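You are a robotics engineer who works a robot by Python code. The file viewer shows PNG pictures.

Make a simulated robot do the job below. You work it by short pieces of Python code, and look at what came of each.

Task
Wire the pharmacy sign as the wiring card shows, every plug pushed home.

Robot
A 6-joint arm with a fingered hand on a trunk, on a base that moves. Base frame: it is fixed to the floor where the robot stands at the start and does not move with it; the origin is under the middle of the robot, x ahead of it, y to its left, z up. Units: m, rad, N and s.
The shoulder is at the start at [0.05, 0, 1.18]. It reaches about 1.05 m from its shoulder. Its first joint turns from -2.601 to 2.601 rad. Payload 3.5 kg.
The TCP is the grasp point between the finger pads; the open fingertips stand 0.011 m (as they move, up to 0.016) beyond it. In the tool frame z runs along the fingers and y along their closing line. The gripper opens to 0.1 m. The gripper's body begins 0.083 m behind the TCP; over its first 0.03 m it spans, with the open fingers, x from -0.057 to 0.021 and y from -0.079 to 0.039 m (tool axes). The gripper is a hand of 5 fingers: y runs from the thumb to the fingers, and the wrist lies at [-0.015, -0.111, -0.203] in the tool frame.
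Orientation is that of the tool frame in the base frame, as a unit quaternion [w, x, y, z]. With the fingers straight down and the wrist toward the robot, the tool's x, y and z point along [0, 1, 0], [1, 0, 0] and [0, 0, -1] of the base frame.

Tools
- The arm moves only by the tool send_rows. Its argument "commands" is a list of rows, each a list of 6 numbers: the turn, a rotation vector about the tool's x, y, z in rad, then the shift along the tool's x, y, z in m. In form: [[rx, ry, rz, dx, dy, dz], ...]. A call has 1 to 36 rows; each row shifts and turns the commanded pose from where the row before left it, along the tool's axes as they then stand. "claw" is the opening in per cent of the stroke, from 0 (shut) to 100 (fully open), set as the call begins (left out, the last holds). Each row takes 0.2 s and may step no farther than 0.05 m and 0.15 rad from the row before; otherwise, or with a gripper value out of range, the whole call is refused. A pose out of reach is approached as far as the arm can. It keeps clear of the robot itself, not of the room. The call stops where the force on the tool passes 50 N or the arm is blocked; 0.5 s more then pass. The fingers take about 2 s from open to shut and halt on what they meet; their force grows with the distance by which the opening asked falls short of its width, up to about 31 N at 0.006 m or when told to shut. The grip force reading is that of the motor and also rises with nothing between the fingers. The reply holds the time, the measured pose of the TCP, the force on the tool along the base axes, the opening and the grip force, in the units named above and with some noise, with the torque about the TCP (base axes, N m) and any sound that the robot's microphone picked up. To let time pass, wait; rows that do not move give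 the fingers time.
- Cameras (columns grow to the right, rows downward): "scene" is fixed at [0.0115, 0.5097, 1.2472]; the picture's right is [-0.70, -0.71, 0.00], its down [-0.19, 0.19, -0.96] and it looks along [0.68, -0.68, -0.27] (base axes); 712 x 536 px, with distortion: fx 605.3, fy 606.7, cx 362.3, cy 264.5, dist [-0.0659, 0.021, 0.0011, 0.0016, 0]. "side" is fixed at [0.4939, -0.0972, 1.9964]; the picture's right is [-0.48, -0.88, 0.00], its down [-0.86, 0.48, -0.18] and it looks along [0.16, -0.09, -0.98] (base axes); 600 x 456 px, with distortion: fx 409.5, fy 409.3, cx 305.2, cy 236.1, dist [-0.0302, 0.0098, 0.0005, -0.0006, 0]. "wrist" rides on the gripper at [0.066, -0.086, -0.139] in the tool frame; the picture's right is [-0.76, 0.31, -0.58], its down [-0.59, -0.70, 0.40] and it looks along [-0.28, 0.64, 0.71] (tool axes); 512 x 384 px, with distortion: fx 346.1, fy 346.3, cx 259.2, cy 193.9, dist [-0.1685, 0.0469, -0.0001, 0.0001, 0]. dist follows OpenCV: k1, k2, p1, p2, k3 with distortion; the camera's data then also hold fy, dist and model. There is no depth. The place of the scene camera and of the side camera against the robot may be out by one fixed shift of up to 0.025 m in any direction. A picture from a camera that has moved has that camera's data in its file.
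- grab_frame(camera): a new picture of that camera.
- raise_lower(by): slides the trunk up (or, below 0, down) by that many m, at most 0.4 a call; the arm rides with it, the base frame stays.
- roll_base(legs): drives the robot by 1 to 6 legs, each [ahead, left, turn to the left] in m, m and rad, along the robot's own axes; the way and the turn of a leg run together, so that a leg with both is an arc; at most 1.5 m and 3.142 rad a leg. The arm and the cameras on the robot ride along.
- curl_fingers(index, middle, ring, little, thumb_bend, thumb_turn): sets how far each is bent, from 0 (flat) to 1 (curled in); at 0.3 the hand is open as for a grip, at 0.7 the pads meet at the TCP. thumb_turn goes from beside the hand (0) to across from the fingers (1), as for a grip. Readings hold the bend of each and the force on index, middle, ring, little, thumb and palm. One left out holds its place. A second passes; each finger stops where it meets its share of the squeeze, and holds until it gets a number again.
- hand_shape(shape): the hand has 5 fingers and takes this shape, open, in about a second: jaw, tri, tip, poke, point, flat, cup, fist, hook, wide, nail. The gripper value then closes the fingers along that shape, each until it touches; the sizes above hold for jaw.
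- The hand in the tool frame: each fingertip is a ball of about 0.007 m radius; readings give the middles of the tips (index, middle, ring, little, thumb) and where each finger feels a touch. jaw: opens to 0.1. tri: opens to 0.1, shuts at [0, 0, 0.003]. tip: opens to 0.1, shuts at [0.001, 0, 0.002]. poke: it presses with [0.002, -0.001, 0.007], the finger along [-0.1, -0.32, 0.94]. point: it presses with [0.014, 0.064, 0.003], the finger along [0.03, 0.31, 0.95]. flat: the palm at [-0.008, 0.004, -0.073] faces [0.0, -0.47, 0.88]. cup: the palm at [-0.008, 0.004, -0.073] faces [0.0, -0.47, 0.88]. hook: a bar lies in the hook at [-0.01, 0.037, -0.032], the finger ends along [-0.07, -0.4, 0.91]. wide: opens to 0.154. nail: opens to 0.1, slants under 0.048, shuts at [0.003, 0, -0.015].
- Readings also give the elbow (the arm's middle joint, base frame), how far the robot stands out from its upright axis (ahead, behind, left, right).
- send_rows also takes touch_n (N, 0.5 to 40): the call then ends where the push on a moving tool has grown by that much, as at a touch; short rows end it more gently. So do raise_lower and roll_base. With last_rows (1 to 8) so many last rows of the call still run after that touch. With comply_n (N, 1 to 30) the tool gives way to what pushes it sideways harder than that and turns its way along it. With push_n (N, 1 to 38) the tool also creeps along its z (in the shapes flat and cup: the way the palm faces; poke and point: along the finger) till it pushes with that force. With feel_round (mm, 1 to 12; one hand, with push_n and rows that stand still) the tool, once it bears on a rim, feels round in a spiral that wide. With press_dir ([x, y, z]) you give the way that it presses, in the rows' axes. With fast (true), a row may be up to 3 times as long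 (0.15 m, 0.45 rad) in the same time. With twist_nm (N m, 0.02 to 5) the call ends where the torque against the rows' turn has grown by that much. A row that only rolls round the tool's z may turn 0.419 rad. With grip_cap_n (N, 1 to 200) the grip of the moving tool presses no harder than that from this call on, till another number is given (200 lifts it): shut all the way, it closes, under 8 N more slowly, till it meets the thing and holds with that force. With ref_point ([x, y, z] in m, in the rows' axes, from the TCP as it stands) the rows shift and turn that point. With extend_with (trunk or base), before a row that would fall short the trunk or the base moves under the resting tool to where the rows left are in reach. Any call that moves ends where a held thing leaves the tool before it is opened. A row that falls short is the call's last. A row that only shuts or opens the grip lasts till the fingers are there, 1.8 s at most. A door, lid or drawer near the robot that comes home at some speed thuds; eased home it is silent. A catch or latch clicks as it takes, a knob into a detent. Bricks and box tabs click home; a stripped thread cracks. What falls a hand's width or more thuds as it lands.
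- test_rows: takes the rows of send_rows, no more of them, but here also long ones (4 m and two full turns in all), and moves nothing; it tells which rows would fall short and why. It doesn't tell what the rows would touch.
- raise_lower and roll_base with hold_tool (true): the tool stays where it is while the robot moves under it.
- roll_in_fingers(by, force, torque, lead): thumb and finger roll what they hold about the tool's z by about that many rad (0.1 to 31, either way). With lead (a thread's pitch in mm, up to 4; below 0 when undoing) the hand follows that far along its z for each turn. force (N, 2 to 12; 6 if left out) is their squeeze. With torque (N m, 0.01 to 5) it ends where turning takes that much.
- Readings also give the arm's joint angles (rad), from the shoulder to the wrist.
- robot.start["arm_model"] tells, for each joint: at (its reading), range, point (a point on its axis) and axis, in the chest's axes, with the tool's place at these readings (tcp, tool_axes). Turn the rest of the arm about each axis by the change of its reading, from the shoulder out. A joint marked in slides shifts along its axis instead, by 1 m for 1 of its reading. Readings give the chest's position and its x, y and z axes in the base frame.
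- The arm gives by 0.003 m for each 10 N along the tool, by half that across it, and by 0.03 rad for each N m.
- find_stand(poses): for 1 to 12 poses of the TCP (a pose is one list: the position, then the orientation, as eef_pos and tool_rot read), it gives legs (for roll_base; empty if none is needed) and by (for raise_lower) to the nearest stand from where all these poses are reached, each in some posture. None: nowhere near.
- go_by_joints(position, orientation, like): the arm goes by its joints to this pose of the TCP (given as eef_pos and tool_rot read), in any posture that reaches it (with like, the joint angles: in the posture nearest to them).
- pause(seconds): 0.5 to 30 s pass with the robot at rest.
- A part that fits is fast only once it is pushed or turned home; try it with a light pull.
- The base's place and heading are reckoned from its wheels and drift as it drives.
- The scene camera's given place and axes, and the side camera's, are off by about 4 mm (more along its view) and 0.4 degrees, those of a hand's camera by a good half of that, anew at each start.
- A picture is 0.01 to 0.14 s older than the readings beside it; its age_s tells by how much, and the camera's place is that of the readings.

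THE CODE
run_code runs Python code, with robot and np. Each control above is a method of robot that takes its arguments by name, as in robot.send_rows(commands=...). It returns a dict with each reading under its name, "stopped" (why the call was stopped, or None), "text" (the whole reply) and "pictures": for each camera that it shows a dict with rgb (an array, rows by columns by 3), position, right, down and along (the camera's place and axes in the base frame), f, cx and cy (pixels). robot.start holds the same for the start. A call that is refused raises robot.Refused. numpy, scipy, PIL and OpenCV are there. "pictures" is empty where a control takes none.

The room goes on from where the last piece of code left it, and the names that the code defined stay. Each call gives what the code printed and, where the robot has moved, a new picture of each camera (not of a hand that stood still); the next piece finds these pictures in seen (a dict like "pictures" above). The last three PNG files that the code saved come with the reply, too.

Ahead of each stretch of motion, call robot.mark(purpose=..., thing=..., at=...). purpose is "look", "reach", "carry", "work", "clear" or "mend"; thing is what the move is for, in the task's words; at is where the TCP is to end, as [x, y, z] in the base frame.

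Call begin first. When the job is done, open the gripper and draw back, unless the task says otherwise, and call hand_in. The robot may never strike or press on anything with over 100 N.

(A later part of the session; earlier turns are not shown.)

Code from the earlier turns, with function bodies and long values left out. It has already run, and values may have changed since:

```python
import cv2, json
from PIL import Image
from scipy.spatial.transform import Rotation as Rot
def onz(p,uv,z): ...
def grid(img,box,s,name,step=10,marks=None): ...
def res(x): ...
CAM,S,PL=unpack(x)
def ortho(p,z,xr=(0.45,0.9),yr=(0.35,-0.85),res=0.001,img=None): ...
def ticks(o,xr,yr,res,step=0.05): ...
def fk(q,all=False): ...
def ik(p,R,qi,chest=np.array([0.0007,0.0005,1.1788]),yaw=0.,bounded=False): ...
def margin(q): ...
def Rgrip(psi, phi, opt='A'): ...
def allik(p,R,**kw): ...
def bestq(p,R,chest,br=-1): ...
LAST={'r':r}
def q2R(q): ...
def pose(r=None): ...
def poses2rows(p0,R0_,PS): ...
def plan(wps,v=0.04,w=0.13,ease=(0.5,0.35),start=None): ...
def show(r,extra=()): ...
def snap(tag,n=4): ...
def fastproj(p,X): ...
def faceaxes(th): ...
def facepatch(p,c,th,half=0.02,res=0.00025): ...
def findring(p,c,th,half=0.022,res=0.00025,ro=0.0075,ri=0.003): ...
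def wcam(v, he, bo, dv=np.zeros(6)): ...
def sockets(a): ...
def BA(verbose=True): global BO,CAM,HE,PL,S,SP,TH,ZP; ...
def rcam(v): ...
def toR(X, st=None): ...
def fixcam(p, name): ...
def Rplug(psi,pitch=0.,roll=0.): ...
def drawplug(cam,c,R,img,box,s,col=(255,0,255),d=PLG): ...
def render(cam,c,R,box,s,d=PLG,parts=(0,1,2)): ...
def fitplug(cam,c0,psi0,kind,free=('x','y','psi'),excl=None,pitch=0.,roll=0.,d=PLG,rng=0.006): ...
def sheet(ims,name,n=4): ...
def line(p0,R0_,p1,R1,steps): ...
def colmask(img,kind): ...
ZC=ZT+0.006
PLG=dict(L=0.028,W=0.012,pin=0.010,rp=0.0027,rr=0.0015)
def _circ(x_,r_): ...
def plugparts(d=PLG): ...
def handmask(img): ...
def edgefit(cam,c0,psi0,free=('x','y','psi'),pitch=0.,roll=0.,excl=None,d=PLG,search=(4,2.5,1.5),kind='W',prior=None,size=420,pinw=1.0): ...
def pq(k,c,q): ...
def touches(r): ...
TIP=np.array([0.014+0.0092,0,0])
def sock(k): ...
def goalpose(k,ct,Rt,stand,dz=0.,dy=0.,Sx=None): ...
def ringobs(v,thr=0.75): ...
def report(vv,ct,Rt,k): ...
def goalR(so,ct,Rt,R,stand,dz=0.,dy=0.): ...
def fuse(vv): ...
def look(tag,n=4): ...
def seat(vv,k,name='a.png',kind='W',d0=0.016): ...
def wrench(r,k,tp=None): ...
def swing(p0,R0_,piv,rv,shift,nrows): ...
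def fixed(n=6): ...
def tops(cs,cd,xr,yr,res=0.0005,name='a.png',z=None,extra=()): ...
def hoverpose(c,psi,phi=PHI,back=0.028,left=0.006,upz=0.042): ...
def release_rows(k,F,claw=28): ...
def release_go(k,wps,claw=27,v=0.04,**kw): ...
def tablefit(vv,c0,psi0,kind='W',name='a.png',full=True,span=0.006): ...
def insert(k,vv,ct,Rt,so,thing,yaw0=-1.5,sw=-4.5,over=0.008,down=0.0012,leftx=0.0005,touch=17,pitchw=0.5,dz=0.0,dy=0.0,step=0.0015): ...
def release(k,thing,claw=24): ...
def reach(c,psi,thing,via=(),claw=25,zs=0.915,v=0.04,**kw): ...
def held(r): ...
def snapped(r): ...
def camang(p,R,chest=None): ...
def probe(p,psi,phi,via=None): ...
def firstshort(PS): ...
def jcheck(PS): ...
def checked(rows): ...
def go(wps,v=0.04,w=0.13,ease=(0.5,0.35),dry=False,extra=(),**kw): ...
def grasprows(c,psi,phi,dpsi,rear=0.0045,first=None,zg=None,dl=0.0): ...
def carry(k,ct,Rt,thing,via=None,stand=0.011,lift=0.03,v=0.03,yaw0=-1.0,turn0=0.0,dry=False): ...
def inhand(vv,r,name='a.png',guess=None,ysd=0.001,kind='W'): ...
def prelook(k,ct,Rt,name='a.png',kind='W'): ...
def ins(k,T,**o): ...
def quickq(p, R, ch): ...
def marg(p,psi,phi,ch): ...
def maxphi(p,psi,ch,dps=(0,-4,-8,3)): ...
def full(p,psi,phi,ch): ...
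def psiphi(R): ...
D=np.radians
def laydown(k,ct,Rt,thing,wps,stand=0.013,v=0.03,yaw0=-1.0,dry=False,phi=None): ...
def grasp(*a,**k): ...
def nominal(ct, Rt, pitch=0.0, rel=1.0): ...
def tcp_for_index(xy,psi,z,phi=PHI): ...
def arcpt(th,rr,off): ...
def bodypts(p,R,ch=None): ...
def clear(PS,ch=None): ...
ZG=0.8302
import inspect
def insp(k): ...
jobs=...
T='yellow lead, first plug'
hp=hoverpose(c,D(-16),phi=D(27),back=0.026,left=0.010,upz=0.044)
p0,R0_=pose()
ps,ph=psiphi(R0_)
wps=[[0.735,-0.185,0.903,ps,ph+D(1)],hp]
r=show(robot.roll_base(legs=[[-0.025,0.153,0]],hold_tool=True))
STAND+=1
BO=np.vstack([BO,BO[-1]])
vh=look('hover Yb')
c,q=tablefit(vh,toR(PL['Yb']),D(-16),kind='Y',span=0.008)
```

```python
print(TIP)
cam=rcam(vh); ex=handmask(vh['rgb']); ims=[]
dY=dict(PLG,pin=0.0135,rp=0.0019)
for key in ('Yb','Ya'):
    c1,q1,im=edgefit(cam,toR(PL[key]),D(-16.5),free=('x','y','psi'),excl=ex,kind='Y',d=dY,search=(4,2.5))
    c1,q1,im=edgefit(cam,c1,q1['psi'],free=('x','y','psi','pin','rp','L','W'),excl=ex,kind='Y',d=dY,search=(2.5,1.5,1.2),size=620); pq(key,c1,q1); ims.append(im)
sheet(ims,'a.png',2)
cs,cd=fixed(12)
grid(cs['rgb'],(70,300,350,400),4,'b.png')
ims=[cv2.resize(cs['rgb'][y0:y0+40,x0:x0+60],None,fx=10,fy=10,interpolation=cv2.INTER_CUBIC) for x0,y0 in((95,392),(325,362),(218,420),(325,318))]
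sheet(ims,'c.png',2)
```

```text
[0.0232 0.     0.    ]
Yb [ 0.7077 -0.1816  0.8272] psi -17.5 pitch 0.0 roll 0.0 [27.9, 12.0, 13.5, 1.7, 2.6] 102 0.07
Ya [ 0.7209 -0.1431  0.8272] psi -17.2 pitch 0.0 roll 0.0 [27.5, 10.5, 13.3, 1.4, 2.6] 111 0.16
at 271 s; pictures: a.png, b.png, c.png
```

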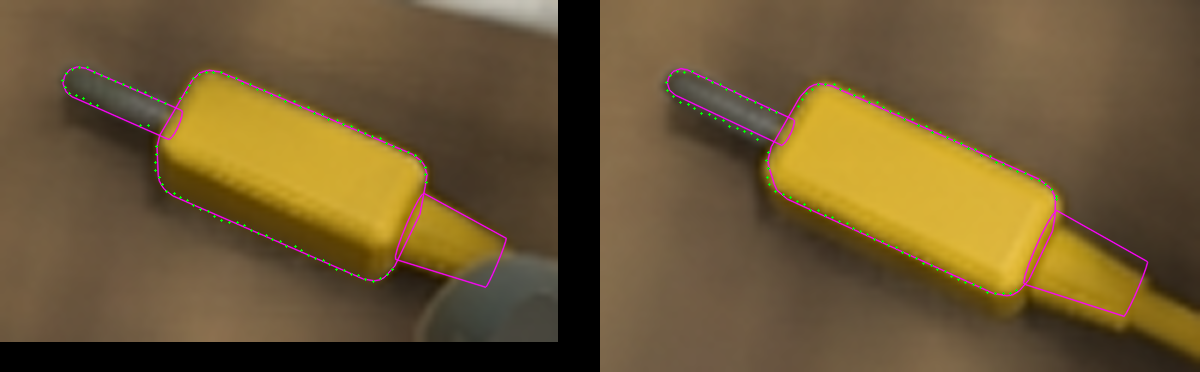

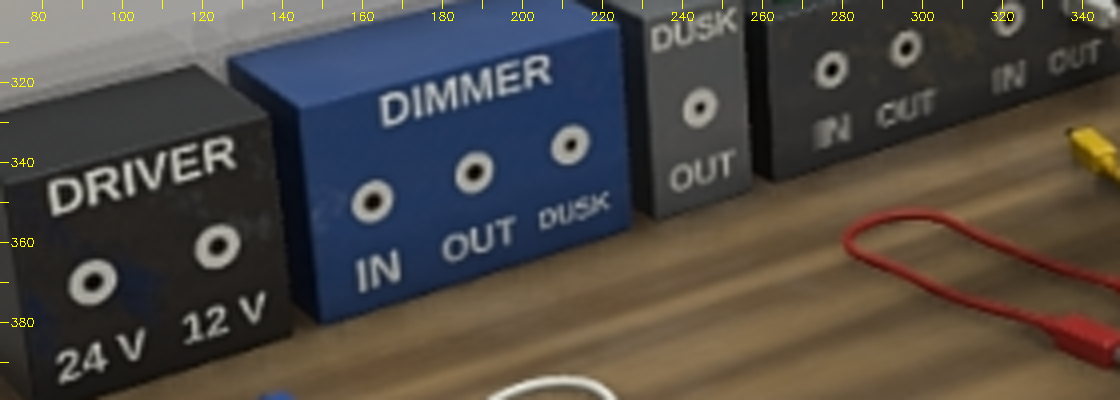

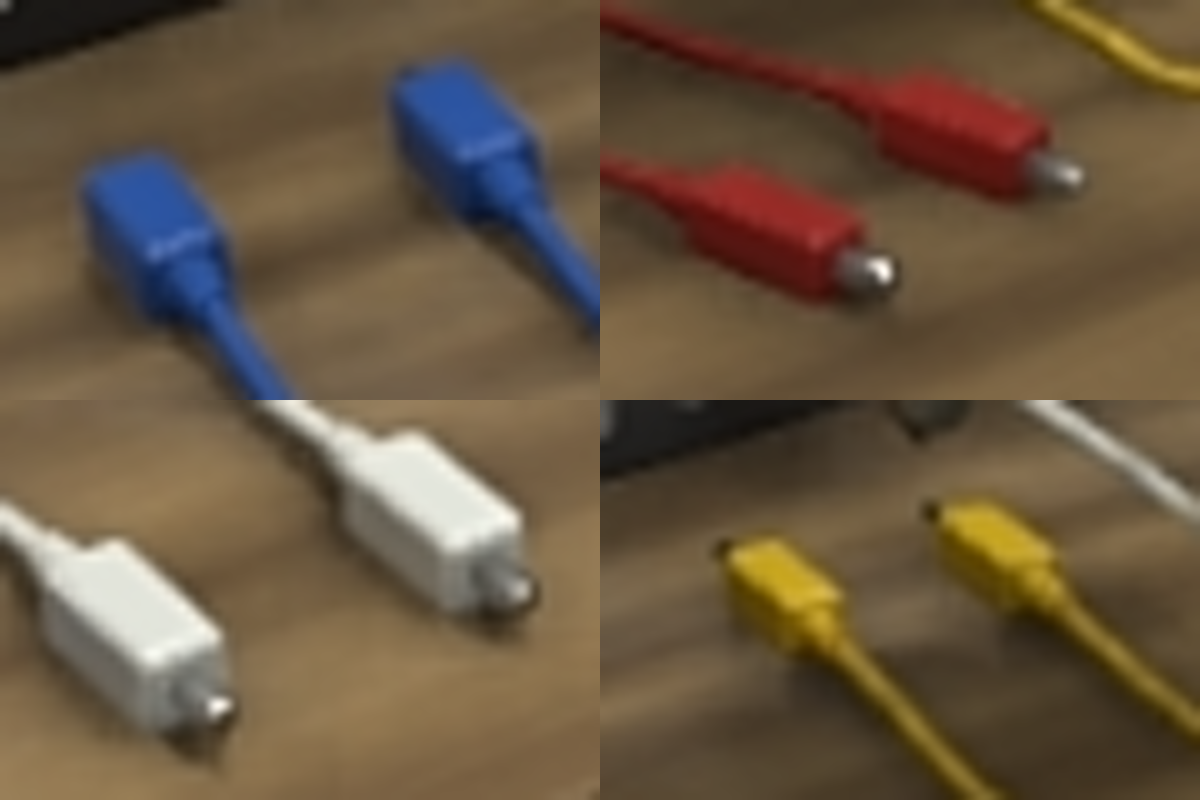

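```python
src=inspect.getsource(edgefit)
src=src.replace("                        if kind=='W': gm=gm*(g[:,2]<0)\n",
"""                        if kind=='W': gm=gm*(g[:,2]<0)
                        else:
                            ci,cj={'Y':(2,0),'R':(1,0),'B':(0,2)}[kind]; ra=np.minimum((pr[:,ci]+4)/(pr[:,cj]+4),1.0)
                            lum=pr[:,cj]; kk=0.42 if kind!='R' else 0.5
                            gm=0.9*(ra[4:]-ra[:-4])*np.sqrt(np.minimum(lum[2:-2]/max(lum[:6].mean(),1),3.0))+0.3*gm*(ra[4:]>ra[:-4])
""")
import linecache
def redef(src,name):
    fn='<redef %s>'%name; linecache.cache[fn]=(len(src),None,src.splitlines(True),fn); exec(compile(src,fn,'exec'),globals())
redef(src,'edgefit')
src=inspect.getsource(insert).replace('0.0092',"PLG['pin']").replace("n*0.0122","n*(0.003+PLG['pin'])"); redef(src,'insert')
def setplug(kind):
    global TIP
    PLG.update(dict(pin=0.0137,rp=0.00175) if kind=='Y' else dict(pin=0.0092,rp=0.0027)); TIP=np.array([0.014+PLG['pin'],0,0])
setplug('Y'); ims=[]
for key in ('Yb','Ya'):
    c1,q1,im=edgefit(cam,toR(PL[key]),D(-16.5),free=('x','y','psi'),excl=ex,kind='Y',search=(4,2.5))
    c1,q1,im=edgefit(cam,c1,q1['psi'],free=('x','y','psi','pin','rp','L','W'),excl=ex,kind='Y',search=(2.5,1.5,1.2),size=620); pq(key,c1,q1); ims.append(im)
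sheet(ims,'a.png',2)
# white cord: rays of the wrist camera against the side camera's picture
for px in ((140,211),(160,219),(185,228),(200,231),(220,235),(240,239),(275,248)):
    best=None
    for z in np.arange(0.822,0.868,0.001):
        P=onz(cam,np.array(px,float),z)[0]; uv=fastproj(cd,P[None])[0].astype(np.float32)
        v=cv2.getRectSubPix(cd['rgb'][...,2].astype(np.float32),(1,1),tuple(map(float,uv)))[0,0]
        if best is None or v>best[0]: best=(v,P)
    print(px,round(float(best[0])),best[1].round(4))
```

```text
Yb [ 0.7075 -0.1817  0.8272] psi -17.7 pitch 0.0 roll 0.0 [28.1, 12.2, 13.5, 1.6, 2.6] 104 0.03
Ya [ 0.7206 -0.1425  0.8272] psi -17.9 pitch 0.0 roll 0.0 [28.1, 11.7, 13.4, 1.5, 2.6] 118 0.06
(140, 211) 147 [ 0.745  -0.1939  0.862 ]
(160, 219) 183 [ 0.7333 -0.1936  0.857 ]
(185, 228) 157 [ 0.7185 -0.1949  0.849 ]
(200, 231) 140 [ 0.709  -0.1936  0.85  ]
(220, 235) 175 [ 0.6965 -0.1958  0.845 ]
(240, 239) 132 [ 0.6835 -0.1955  0.844 ]
(275, 248) 138 [ 0.6637 -0.1836  0.858 ]
at 271 s; pictures: a.png
```

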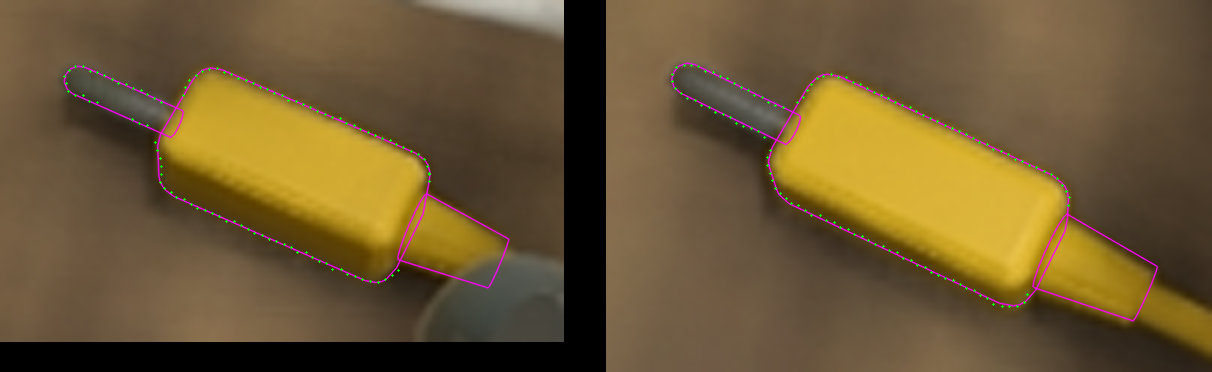

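```python
c,q=tablefit(vh,toR(PL['Yb']),D(-17.5),kind='Y',span=0.004,name=None)
print(LAST['r']['fingertips'])
rows,PS,t=grasprows(c,q['psi'],D(27),-2,rear=0.003); psi=q['psi']+D(-2)
a=np.array([np.cos(psi),np.sin(psi),0]); l=np.array([-a[1],a[0],0])
W=[[*(t+l*0.013+[0,0,0.026]-a*0.003),psi,D(27)],[*(t+l*0.011+[0,0,0.0135]),psi,D(27)],[*(t+l*0.002+[0,0,0.0095]),psi,D(27)],[*t,psi,D(27)]]
rows,PS=plan(W,v=0.012,ease=(0.7,0.25),start=(vh['pose'][0],pose()[1])); ft=np.array(LAST['r']['fingertips'])
for p,R in PS: print((p+R@ft[0]).round(4),(p+R@ft[4]).round(4))
print(jcheck(PS))
robot.mark(purpose='reach',thing=T,at=[float(x_) for x_ in t])
r=show(robot.send_rows(commands=rows),('finger forces','touch')); print('aimed',t)
```

```text
table [ 0.7075 -0.1818  0.8269] psi -17.6 pitch -0.4 roll 4.6 [28.0, 12.0, 13.7, 1.8, 2.6] 104 0.08
[[-0.0005, 0.017, 0.0039], [-0.0084, -0.0122, -0.0327], [-0.0238, -0.0172, -0.0405], [-0.0324, -0.0156, -0.0494], [0.0002, -0.0179, 0.0029]]
[ 0.6835 -0.1797  0.8675] [ 0.6938 -0.1463  0.8688]
[ 0.6909 -0.1808  0.86  ] [ 0.702  -0.1477  0.8613]
[ 0.6979 -0.1822  0.852 ] [ 0.7095 -0.1493  0.8533]
[ 0.7015 -0.1847  0.8424] [ 0.7134 -0.1519  0.8436]
[ 0.6996 -0.1917  0.8356] [ 0.7115 -0.1589  0.8369]
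[ 0.6987 -0.1943  0.83  ] [ 0.7106 -0.1615  0.8312]
[ 0.6984 -0.1951  0.8265] [ 0.7103 -0.1623  0.8277]
((0.366, 5, array([ 0.703, -0.179,  0.83 ])), array([-0.39,  1.24,  0.  ,  0.16, -0.77, -1.46,  2.64]), 0.02)
t 272.5 stop None p [ 0.7009 -0.1795  0.8318] psi -19.4 phi 27.1 F [-0.4, 2.1, 8.3] gap 0.0204 grip 0.1
    finger forces: [0.0, 0.0, 0.1, 0.0, 7.3, 0.0]
    touch: [-, -, -, -, [-0.0028, -0.0201, 0.0116]]
    joints allow a turn about the tool's z of: [0.524, -2.094]
aimed [ 0.7029 -0.1787  0.8302]
at 273 s; pictures: scene, wrist, side
```

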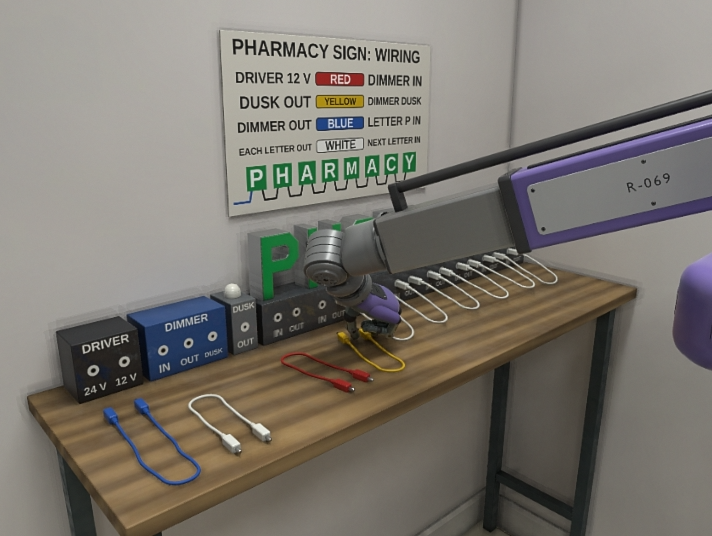

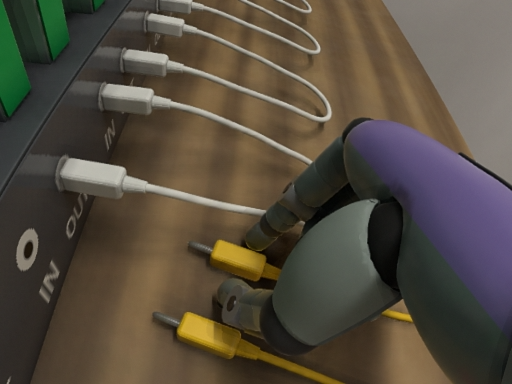

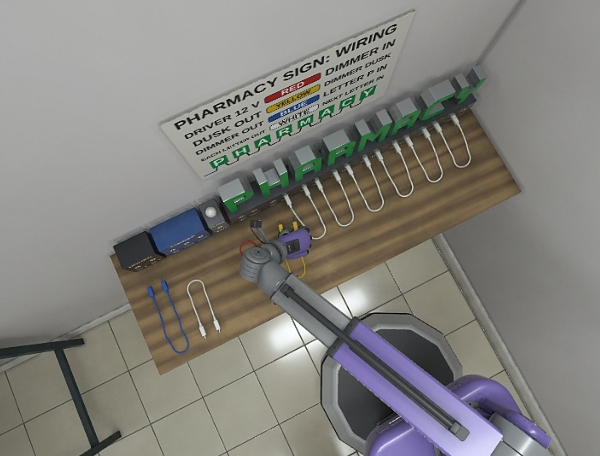

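```python
p0,R0_=pose()
r=show(robot.send_rows(commands=[[0,0,0,*(R0_.T@np.array([0,0,0.0006]))]],claw=0),('fingertips','finger forces','touch'))
if not held(r): r=show(robot.pause(seconds=0.5),('fingertips','finger forces','touch'))
vg=look('closed',2); ct,Rt,im=inhand(vg,r,kind='Y'); ctn,Rtn=nominal(ct,Rt,rel=2,pitch=3.5)
p0,R0_=pose(); ps,ph=psiphi(R0_)
wps=[[p0[0]-0.003,p0[1]+0.010,0.875,ps,ph],[0.70,-0.14,1.02,D(-12),D(26)],[0.715,-0.11,1.165,D(-6),D(25)],[0.74,0.0,1.17,D(-3),D(24)],[0.745,0.085,1.165,D(-3),D(24)]]
go(wps,dry=True); print(clear(plan(wps)[1]))
```

```text
t 274.3 stop None p [ 0.7012 -0.1796  0.832 ] psi -19.4 phi 27.1 F [-0.6, 0.9, 3.5] gap 0.006 grip 31.1
    finger forces: [27.1, 0.0, 0.1, 0.0, 28.4, 0.0]
    fingertips: [[0.0014, 0.0119, 0.0026], [-0.0084, -0.0131, -0.0348], [-0.0238, -0.018, -0.0438], [-0.0314, -0.0174, -0.0533], [0.0033, -0.0073, 0.0015]]
    touch: [[0.0007, 0.0093, 0.0029], -, -, -, [0.003, -0.0026, 0.0033]]
    joints allow a turn about the tool's z of: [0.524, -2.094]
held [ 0.7078 -0.1843  0.8256] psi -22.2 pitch -1.7 roll 2.3 [28.0, 12.0, 13.7, 1.8, 2.6] 96 0.09
   rel yaw -2.6 pinch in plug [-4.7 -0.3  4.5]
15 rows ((0.146, 4, array([0.745, 0.085, 1.165])), array([-0.69,  1.75,  0.  ,  0.27, -0.77, -1.86,  2.26]), 0.06)
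every row is in reach
(0.0685, 'cam', 0)
at 274 s; pictures: scene, wrist, side, a.png
```

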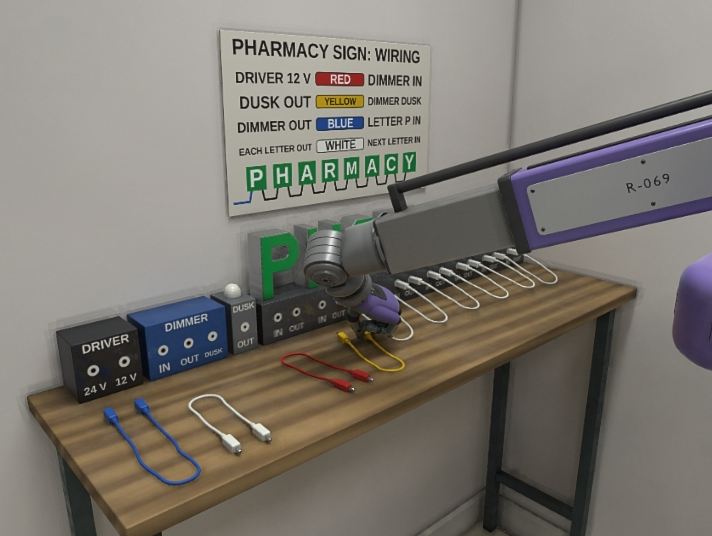

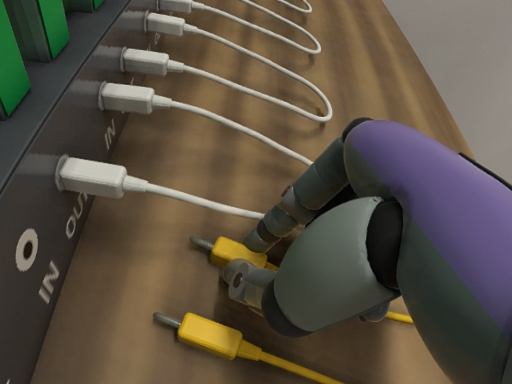

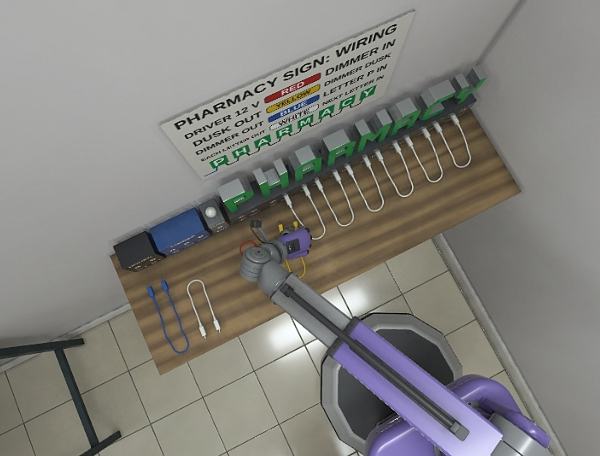

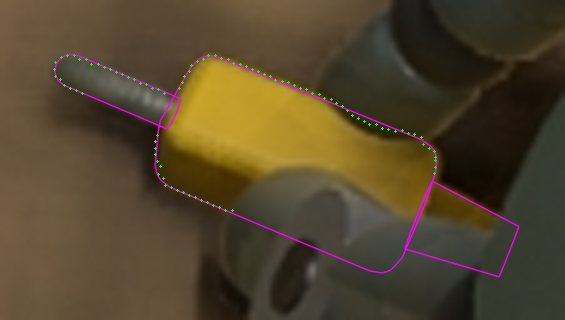

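```python
wps=[[p0[0]-0.003,p0[1]+0.012,0.88,ps,ph],[0.70,-0.145,1.03,D(-12),D(26)],[0.715,-0.13,1.185,D(-6),D(25)],[0.74,-0.01,1.18,D(-3),D(24)],[0.745,0.085,1.168,D(-3),D(24)]]
pg,_,_=goalpose('KOUT',ctn,Rtn,0.013)
robot.mark(purpose='carry',thing=T,at=[float(a) for a in pg])
r=go(wps,v=0.035,ease=(0.3,0.25),extra=('fingertips','finger forces','touch'))
cs,cd=fixed(2); grid(cs['rgb'],(150,40,400,420),2,'a.png')
```

```text
t 278.5 stop None p [0.7492 0.0867 1.1633] psi -2.9 phi 23.5 F [-0.2, -0.5, -0.4] gap 0.0003 grip 14.0
    finger forces: [13.5, 0.0, 0.0, 0.0, 13.7, 0.0]
    fingertips: [[0.0064, 0.0092, 0.0033], [-0.0083, -0.0159, -0.05], [-0.0236, -0.019, -0.0555], [-0.0321, -0.0176, -0.0628], [-0.0084, -0.0062, 0.0016]]
    touch: [[0.0037, 0.0074, 0.0035], -, -, -, [-0.0043, -0.0033, 0.002]]
    joints allow a turn about the tool's z of: [0.349, -4.712]
at 279 s; pictures: scene, wrist, side, a.png
```

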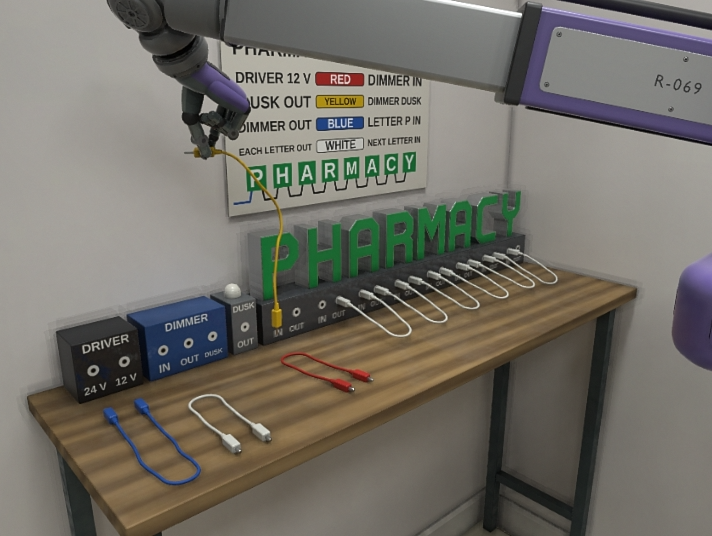

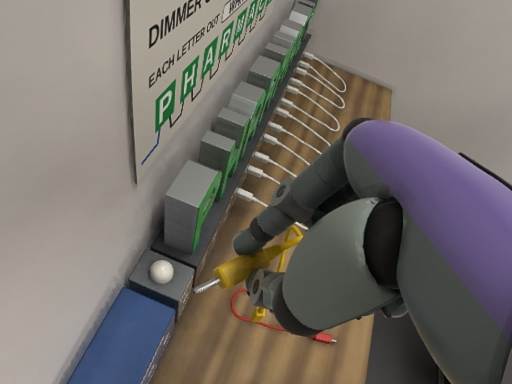

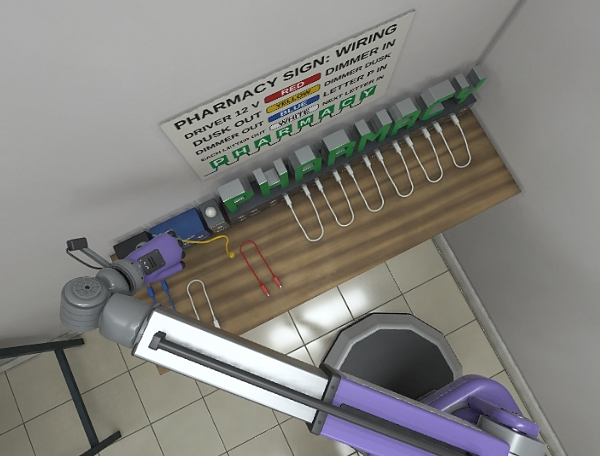

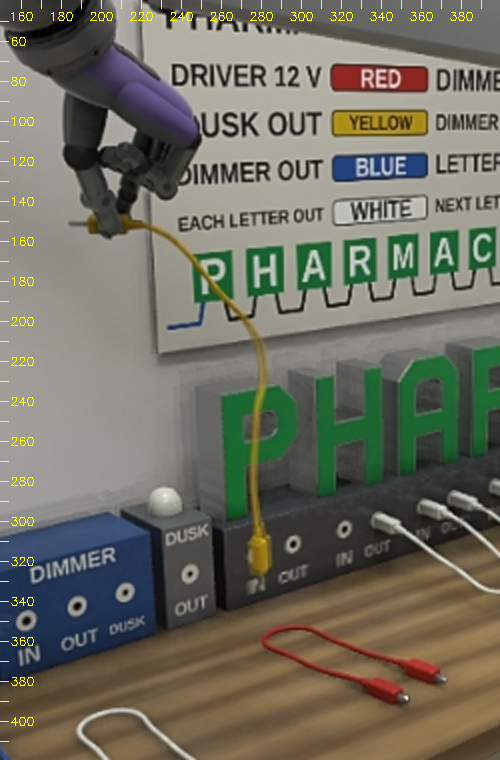

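```python
vv=look('hang Y',1); r=LAST['r']; print(r['fingertips'][0],r['fingertips'][4],r['finger forces'])
p,R=vv['pose']; ps,ph=psiphi(R); ft=np.array(r['fingertips']); m=p+R@((ft[0]+ft[4])/2); cam=rcam(vv); ex=handmask(vv['rgb']); best=None
for rel in (35,45,55):
  for pit in (-10,0,10):
    Rp=Rplug(ps+D(rel),D(pit)); c0=m+Rp@np.array([0.005,0,-0.004])
    try:
        c1,q1,im=edgefit(cam,c0,ps+D(rel),pitch=D(pit),free=('x','y','psi'),excl=ex,search=(7,4),kind='Y')
        c1,q1,im=edgefit(cam,c1,q1['psi'],pitch=D(pit),free=('x','y','z','psi','pitch','roll'),excl=ex,search=(3,2,1.5),kind='Y',size=600,prior=lambda c,Rp,q:np.array([(Rp.T@(m-c))[1]/0.001,((Rp.T@(m-c))[2]-0.004)/0.002,q['roll']/0.3,q['pitch']/0.3]))
    except Exception as e: continue
    s=q1['n']/(q1['err']+.15)
    if best is None or s>best[0]: best=(s,c1,q1,im)
s,c1,q1,im=best; pq('held',c1,q1); print(q1['R'].T@(m-c1)*1000); Image.fromarray(im).save('a.png')
ct,Rt=R.T@(c1-p),R.T@q1['R']
def tri(ps_,pd_):
    A=np.zeros((3,3)); b=np.zeros(3)
    for c_,px in ((cs,ps_),(cd,pd_)):
        o=np.array(c_['position']); d=onz(c_,np.array(px,float),0.9)[0]-o; d/=np.linalg.norm(d); M=np.eye(3)-np.outer(d,d); A+=M; b+=M@o
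    return np.linalg.solve(A,b)
print('free plug',tri((278,317),(231,255)))
```

```text
[0.0064, 0.0092, 0.0033] [-0.0084, -0.0062, 0.0016] [13.5, 0.0, 0.0, 0.0, 13.7, 0.0]
held [0.7528 0.0872 1.1558] psi 52.8 pitch -2.6 roll -17.4 [28.0, 12.0, 13.7, 1.8, 2.6] 125 0.11
[-3.7441 -0.0264  5.7515]
free plug [0.7051 0.0083 0.9085]
at 281 s; pictures: a.png
```

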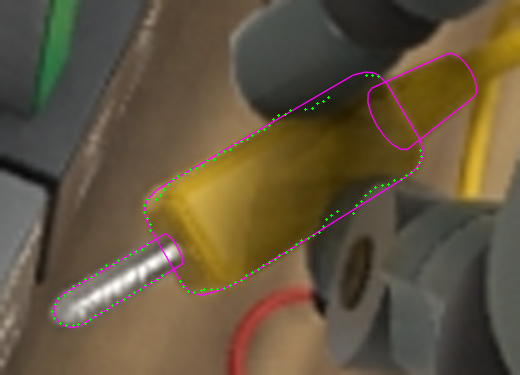

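```python
Rf=Rgrip(D(-23),D(24)); cf=np.array([0.737,0.038,0.8283]); pf=cf-Rf@ct; e=Rot.from_matrix(Rf@Rt).as_euler('ZYX',degrees=True); print(pf,e)
wps=[[0.727,0.150,1.135,D(-10),D(24)],[0.724,0.150,1.075,D(-16),D(24)],[0.722,0.085,0.95,D(-22),D(24)],[pf[0],pf[1]+0.002,0.865,D(-23),D(24)],[*pf,D(-23),D(24)]]
rows,PS=plan(wps,v=0.028,ease=(0.3,0.2)); print(len(rows),jcheck(PS),clear(PS),robot.test_rows(commands=rows)['text'].split('\n')[0])
assert jcheck(PS)[0][0]>0
robot.mark(purpose='mend',thing=T,at=[float(a) for a in pf])
r=go(wps,v=0.028,ease=(0.3,0.2),extra=('fingertips','finger forces','touch'))
```

```text
[0.7336 0.039  0.8366] [ 32.8104   2.3316 -17.6706]
16 ((0.042, 4, array([0.726, 0.15 , 1.11 ])), array([-0.63,  1.31,  0.  ,  0.3 , -0.64, -1.72,  2.78]), 0.08) (0.0497, 'hand', 15) every row is in reach
t 285.1 stop None p [0.736  0.038  0.8385] psi -23.1 phi 24.3 F [0.0, -0.3, -1.1] gap 0.0 grip 14.1
    finger forces: [16.7, 0.0, 0.1, 0.0, 16.8, 0.0]
    fingertips: [[0.004, 0.0044, 0.0008], [-0.0077, -0.0144, -0.0472], [-0.0236, -0.0183, -0.0538], [-0.0318, -0.0168, -0.0602], [-0.012, -0.007, 0.0031]]
    touch: [[-0.0001, 0.0029, 0.0015], -, -, -, [-0.009, -0.0053, 0.0017]]
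    joints allow a turn about the tool's z of: [0.175, -2.443]
at 285 s; pictures: scene, wrist, side
```

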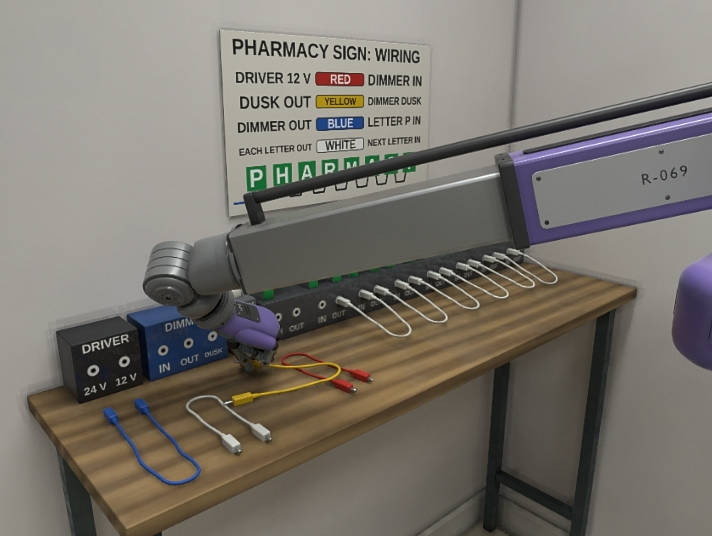

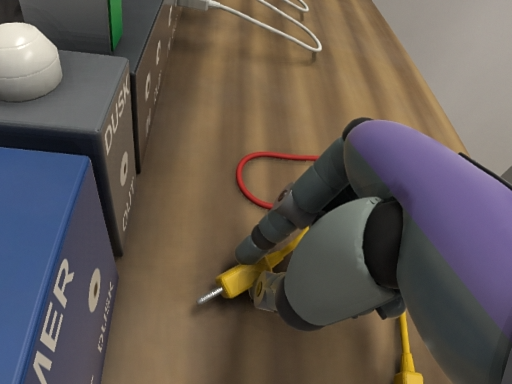

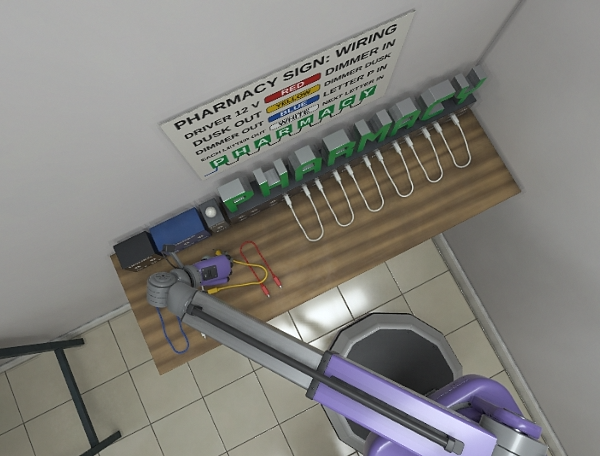

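```python
p0,R0_=pose(); ps,ph=psiphi(R0_)
robot.mark(purpose='mend',thing=T,at=[float(p0[0]),float(p0[1]),0.8355])
r=show(robot.send_rows(commands=poses2rows(p0,R0_,[(p0+[0,0,-0.0018],R0_),(p0+[0,0,-0.003],R0_),(p0+[0,0,-0.003],R0_),(p0+[0,0,-0.001],R0_)]),claw=30),('fingertips','finger forces','touch'))
c=np.array([0.738,0.04,ZC]); hp=hoverpose(c,D(32),phi=D(27),back=0.02,left=0.004,upz=0.038)
r=go([[p0[0]-0.004,p0[1],0.868,ps+D(8),ph],hp],claw=24)
vh=look('hover Yb2'); BA(False); print(BO[-1],list(vh['rings'])); c,q=tablefit(vh,c,D(35),kind='Y',span=0.012)
```

```text
t 286.4 stop None p [0.7348 0.0361 0.8372] psi -23.1 phi 24.3 F [-0.7, 0.0, -0.2] gap 0.0272 grip 0.0
    finger forces: [0.1, 0.0, 0.0, 0.0, 0.1, 0.1]
    fingertips: [[0.0001, 0.0229, 0.0043], [-0.0083, -0.0118, -0.0317], [-0.0237, -0.0156, -0.0403], [-0.0337, -0.0159, -0.0492], [-0.0002, -0.0233, 0.0028]]
    joints allow a turn about the tool's z of: [0.175, -2.443]
t 288.9 stop None p [0.7124 0.0325 0.8707] psi 31.9 phi 27.1 F [-1.8, 0.2, -0.7] gap 0.0225 grip 0.0
    joints allow a turn about the tool's z of: [1.396, -1.222]
[-0.0003 -0.0019  0.0003] ['Pi', 'Po', 'Hi', 'DOUT', 'DDUSK', 'KOUT']
table [0.75   0.0393 0.8271] psi 29.3 pitch -1.3 roll 5.2 [28.0, 12.0, 13.7, 1.8, 2.6] 108 0.13
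at 289 s; pictures: scene, wrist, side, a.png
```

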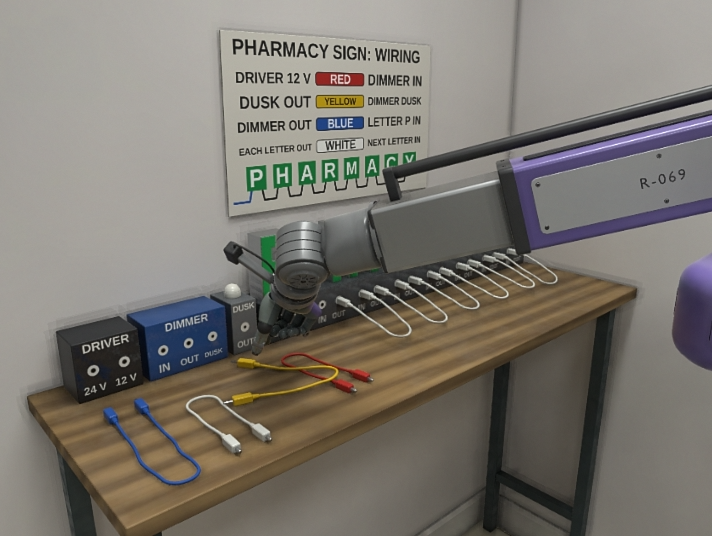

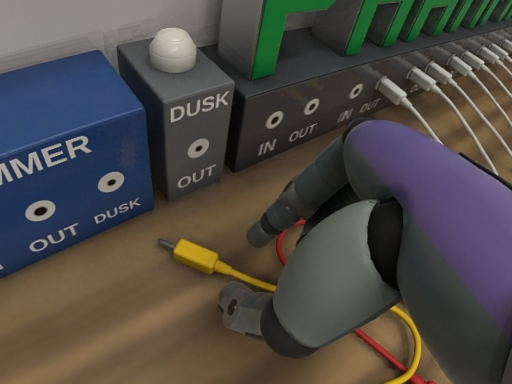

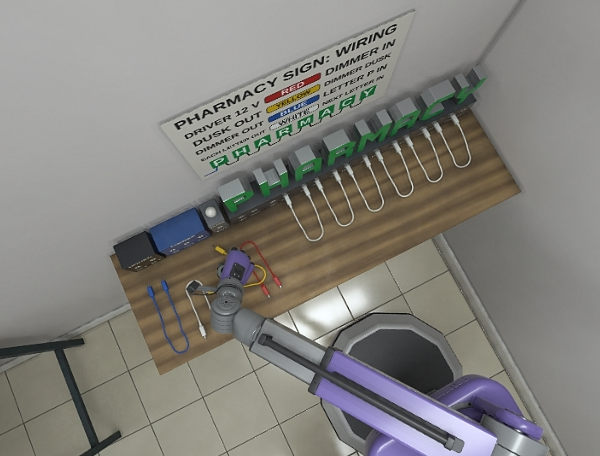

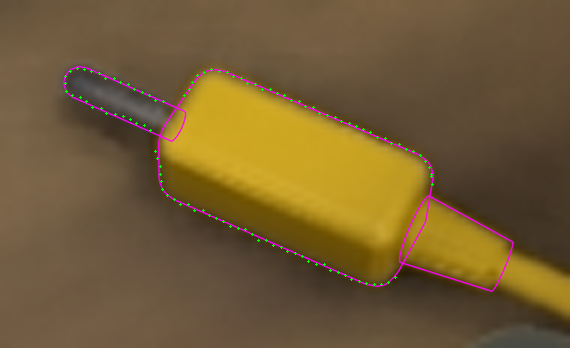

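```python
ZG=0.8308
rows,PS,t=grasprows(c,q['psi'],D(27),-2,rear=0.003); print(clear(PS),jcheck(PS))
r=grasp(c,q['psi'],T,phi=D(27),dpsi=-2,rear=0.003)
assert held(r)
vg=look('closed',2); ct,Rt,im=inhand(vg,r,kind='Y'); ctn,Rtn=nominal(ct,Rt,rel=2)
```

```text
(0.0389, 'hand', 4) ((0.585, 1, array([0.745, 0.038, 0.831])), array([-0.6 ,  1.25,  0.  ,  0.18, -0.83, -1.05,  2.21]), 0.03)
t 290.2 stop None p [0.7446 0.037  0.8329] psi 27.2 phi 26.9 F [-1.0, 1.9, 2.6] gap 0.0227 grip 0.1
    finger forces: [0.1, 0.1, 0.1, 0.1, 2.5, 0.1]
    touch: [-, -, -, -, [-0.0053, -0.0195, 0.0121]]
    joints allow a turn about the tool's z of: [1.396, -1.396]
aimed [0.7446 0.0381 0.8308]
t 292.0 stop None p [0.7437 0.0375 0.8313] psi 27.4 phi 27.0 F [0.0, -0.9, -0.3] gap 0.0094 grip 13.8
    mean force: [-0.45, 0.58, 2.34]
    finger forces: [13.0, 0.1, 0.1, 0.0, 13.4, 0.1]
    fingertips: [[0.0043, 0.014, 0.0031], [-0.008, -0.0138, -0.0384], [-0.0239, -0.0177, -0.0458], [-0.0321, -0.0164, -0.0561], [0.0012, -0.0085, 0.0025]]
    touch: [[0.0031, 0.0091, 0.0026], -, -, -, [0.0017, -0.0027, 0.0029]]
    joints allow a turn about the tool's z of: [1.396, -1.396]
held [0.7517 0.0393 0.8258] psi 37.2 pitch 0.4 roll 3.7 [28.0, 12.0, 13.7, 1.8, 2.6] 113 0.14
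   rel yaw 9.9 pinch in plug [-3.7 -0.5  4.5]
at 292 s; pictures: scene, wrist, side, a.png
```

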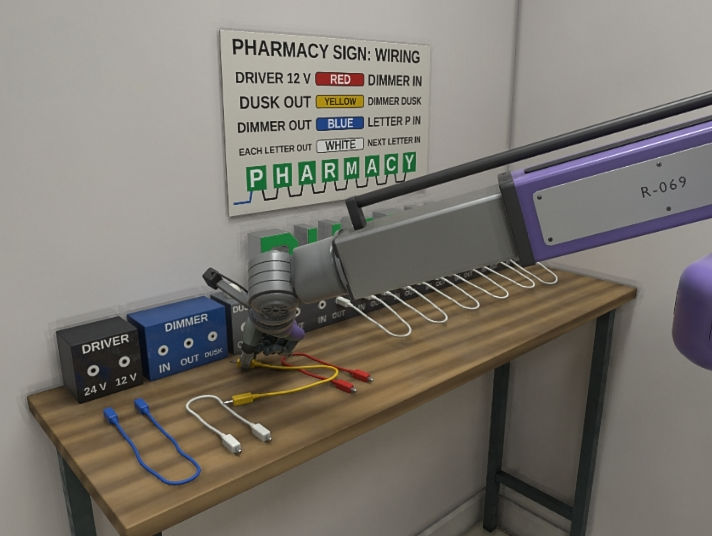

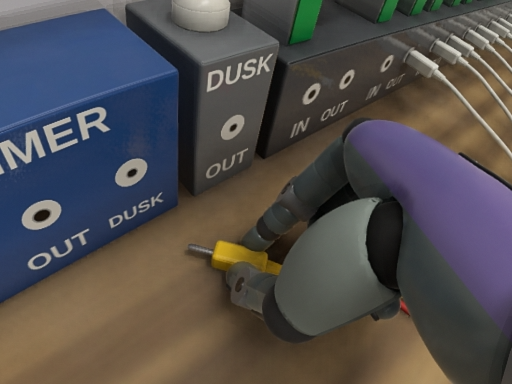

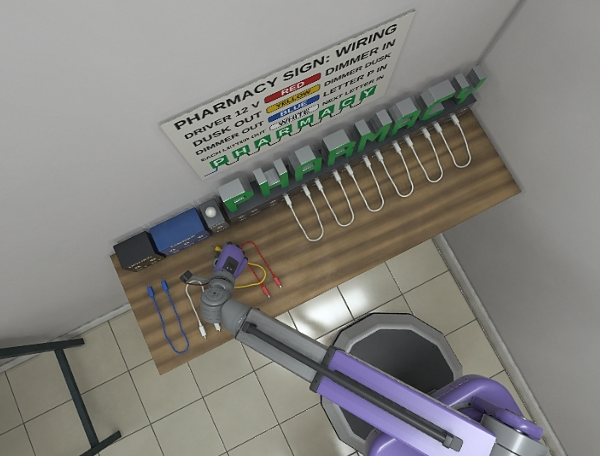

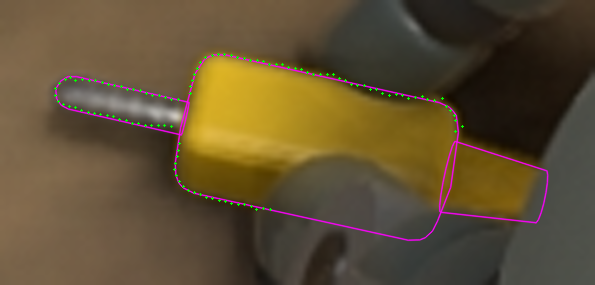

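```python
robot.mark(purpose='mend',thing=T,at=[float(a) for a in pose()[0]])
r=show(robot.send_rows(commands=[[0]*6]*2,claw=0,grip_cap_n=7),('fingertips','finger forces','touch'))
vg=look('closed',2); ct,Rt,im=inhand(vg,r,kind='Y',guess=(ct,Rt))
```

```text
t 293.3 stop None p [0.7436 0.0375 0.8318] psi 27.4 phi 27.0 F [-0.2, -0.4, 0.1] gap 0.0107 grip 3.9
    mean force: [0.08, -0.28, 0.6]
    finger forces: [1.9, 0.0, 0.0, 0.0, 2.9, 0.0]
    fingertips: [[0.0014, 0.0145, 0.0025], [-0.0086, -0.0156, -0.0485], [-0.023, -0.0185, -0.0533], [-0.0322, -0.0184, -0.0623], [0.0025, -0.01, 0.0027]]
    touch: [[0.0016, 0.0074, 0.0034], -, -, -, [-0.0005, -0.0059, 0.006]]
    joints allow a turn about the tool's z of: [1.396, -1.396]
held [0.7512 0.0386 0.8258] psi 30.0 pitch -0.2 roll 2.7 [28.0, 12.0, 13.7, 1.8, 2.6] 115 0.14
   rel yaw 2.7 pinch in plug [-3.6  0.9  3.4]
at 293 s; pictures: scene, wrist, side, a.png
```

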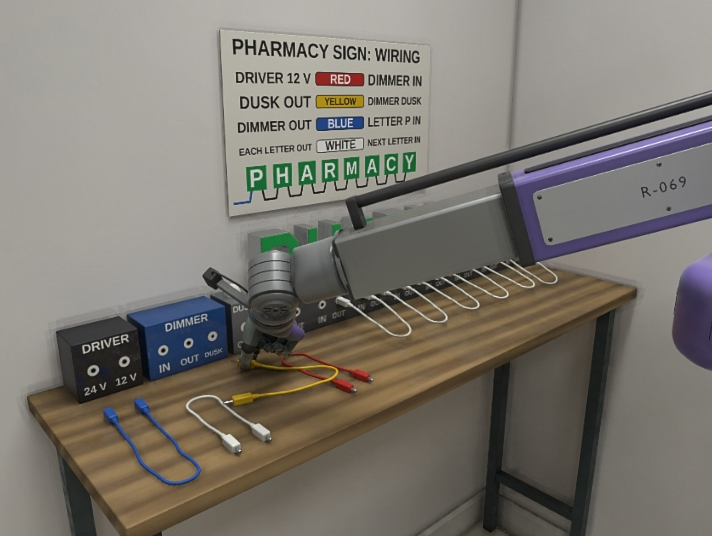

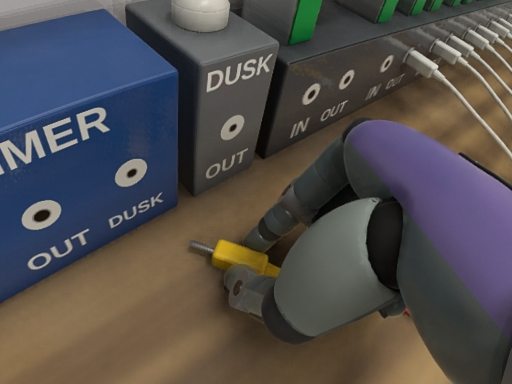

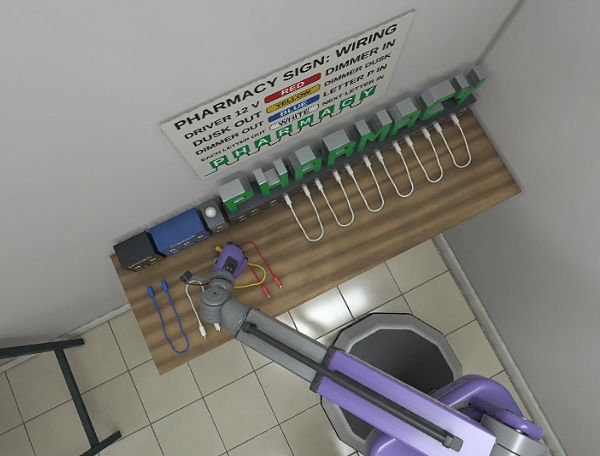

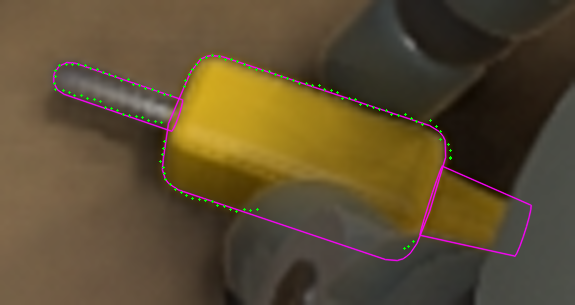

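```python
ctn,Rtn=nominal(ct,Rt,rel=2.5)
so=sock('KOUT'); pg,psg,phg=goalpose('KOUT',ctn,Rtn,0.012); p0,R0_=pose(); ps,ph=psiphi(R0_); phg=D(25); psg+=D(-0.5)
pg=goalR(so,ctn,Rtn,Rgrip(psg,phg),0.012); n,u,w=faceaxes(so[1])
wps=[[*(p0+[-0.003,-0.002,0.028]),ps-D(5),ph],[*(pg-n*0.014+w*0.003),psg+D(3),phg],[*pg,psg,phg]]
print(pg,clear(plan(wps)[1]))
robot.mark(purpose='carry',thing=T,at=[float(a) for a in pg])
r=go(wps,v=0.02,w=0.1,ease=(0.25,0.25),extra=('fingertips','finger forces','touch'),claw=0,grip_cap_n=15)
vp,ct,Rt,so=prelook('KOUT',ctn,Rtn,kind='Y')
```

```text
[0.7544 0.0091 0.8722] (0.0431, 'hand', 5)
t 295.3 stop None p [0.7555 0.008  0.871 ] psi -5.6 phi 25.2 F [0.2, 0.0, -0.5] gap 0.0077 grip 7.0
    finger forces: [5.4, 0.0, 0.0, 0.0, 5.3, 0.0]
    fingertips: [[0.0006, 0.0126, 0.0039], [-0.008, -0.0154, -0.0486], [-0.0226, -0.0187, -0.0548], [-0.0322, -0.0184, -0.0623], [0.0026, -0.0104, 0.0033]]
    touch: [[0.0013, 0.0082, 0.0033], -, -, -, [0.0022, -0.0036, 0.0027]]
    joints allow a turn about the tool's z of: [0.698, -1.92]
held [0.7625 0.0056 0.8644] psi -6.4 pitch -2.9 roll -1.8 [28.0, 12.0, 13.7, 1.8, 2.6] 111 0.13
   rel yaw -0.7 pinch in plug [-4.   0.1  4.6]
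socket seen - model [-0.1  0.5  0. ]
tip - socket: ahead -9.8 left -3.6 up -1.2 mm; axis yaw -4.1 pitch -2.9
at 295 s; pictures: scene, wrist, side, a.png
```

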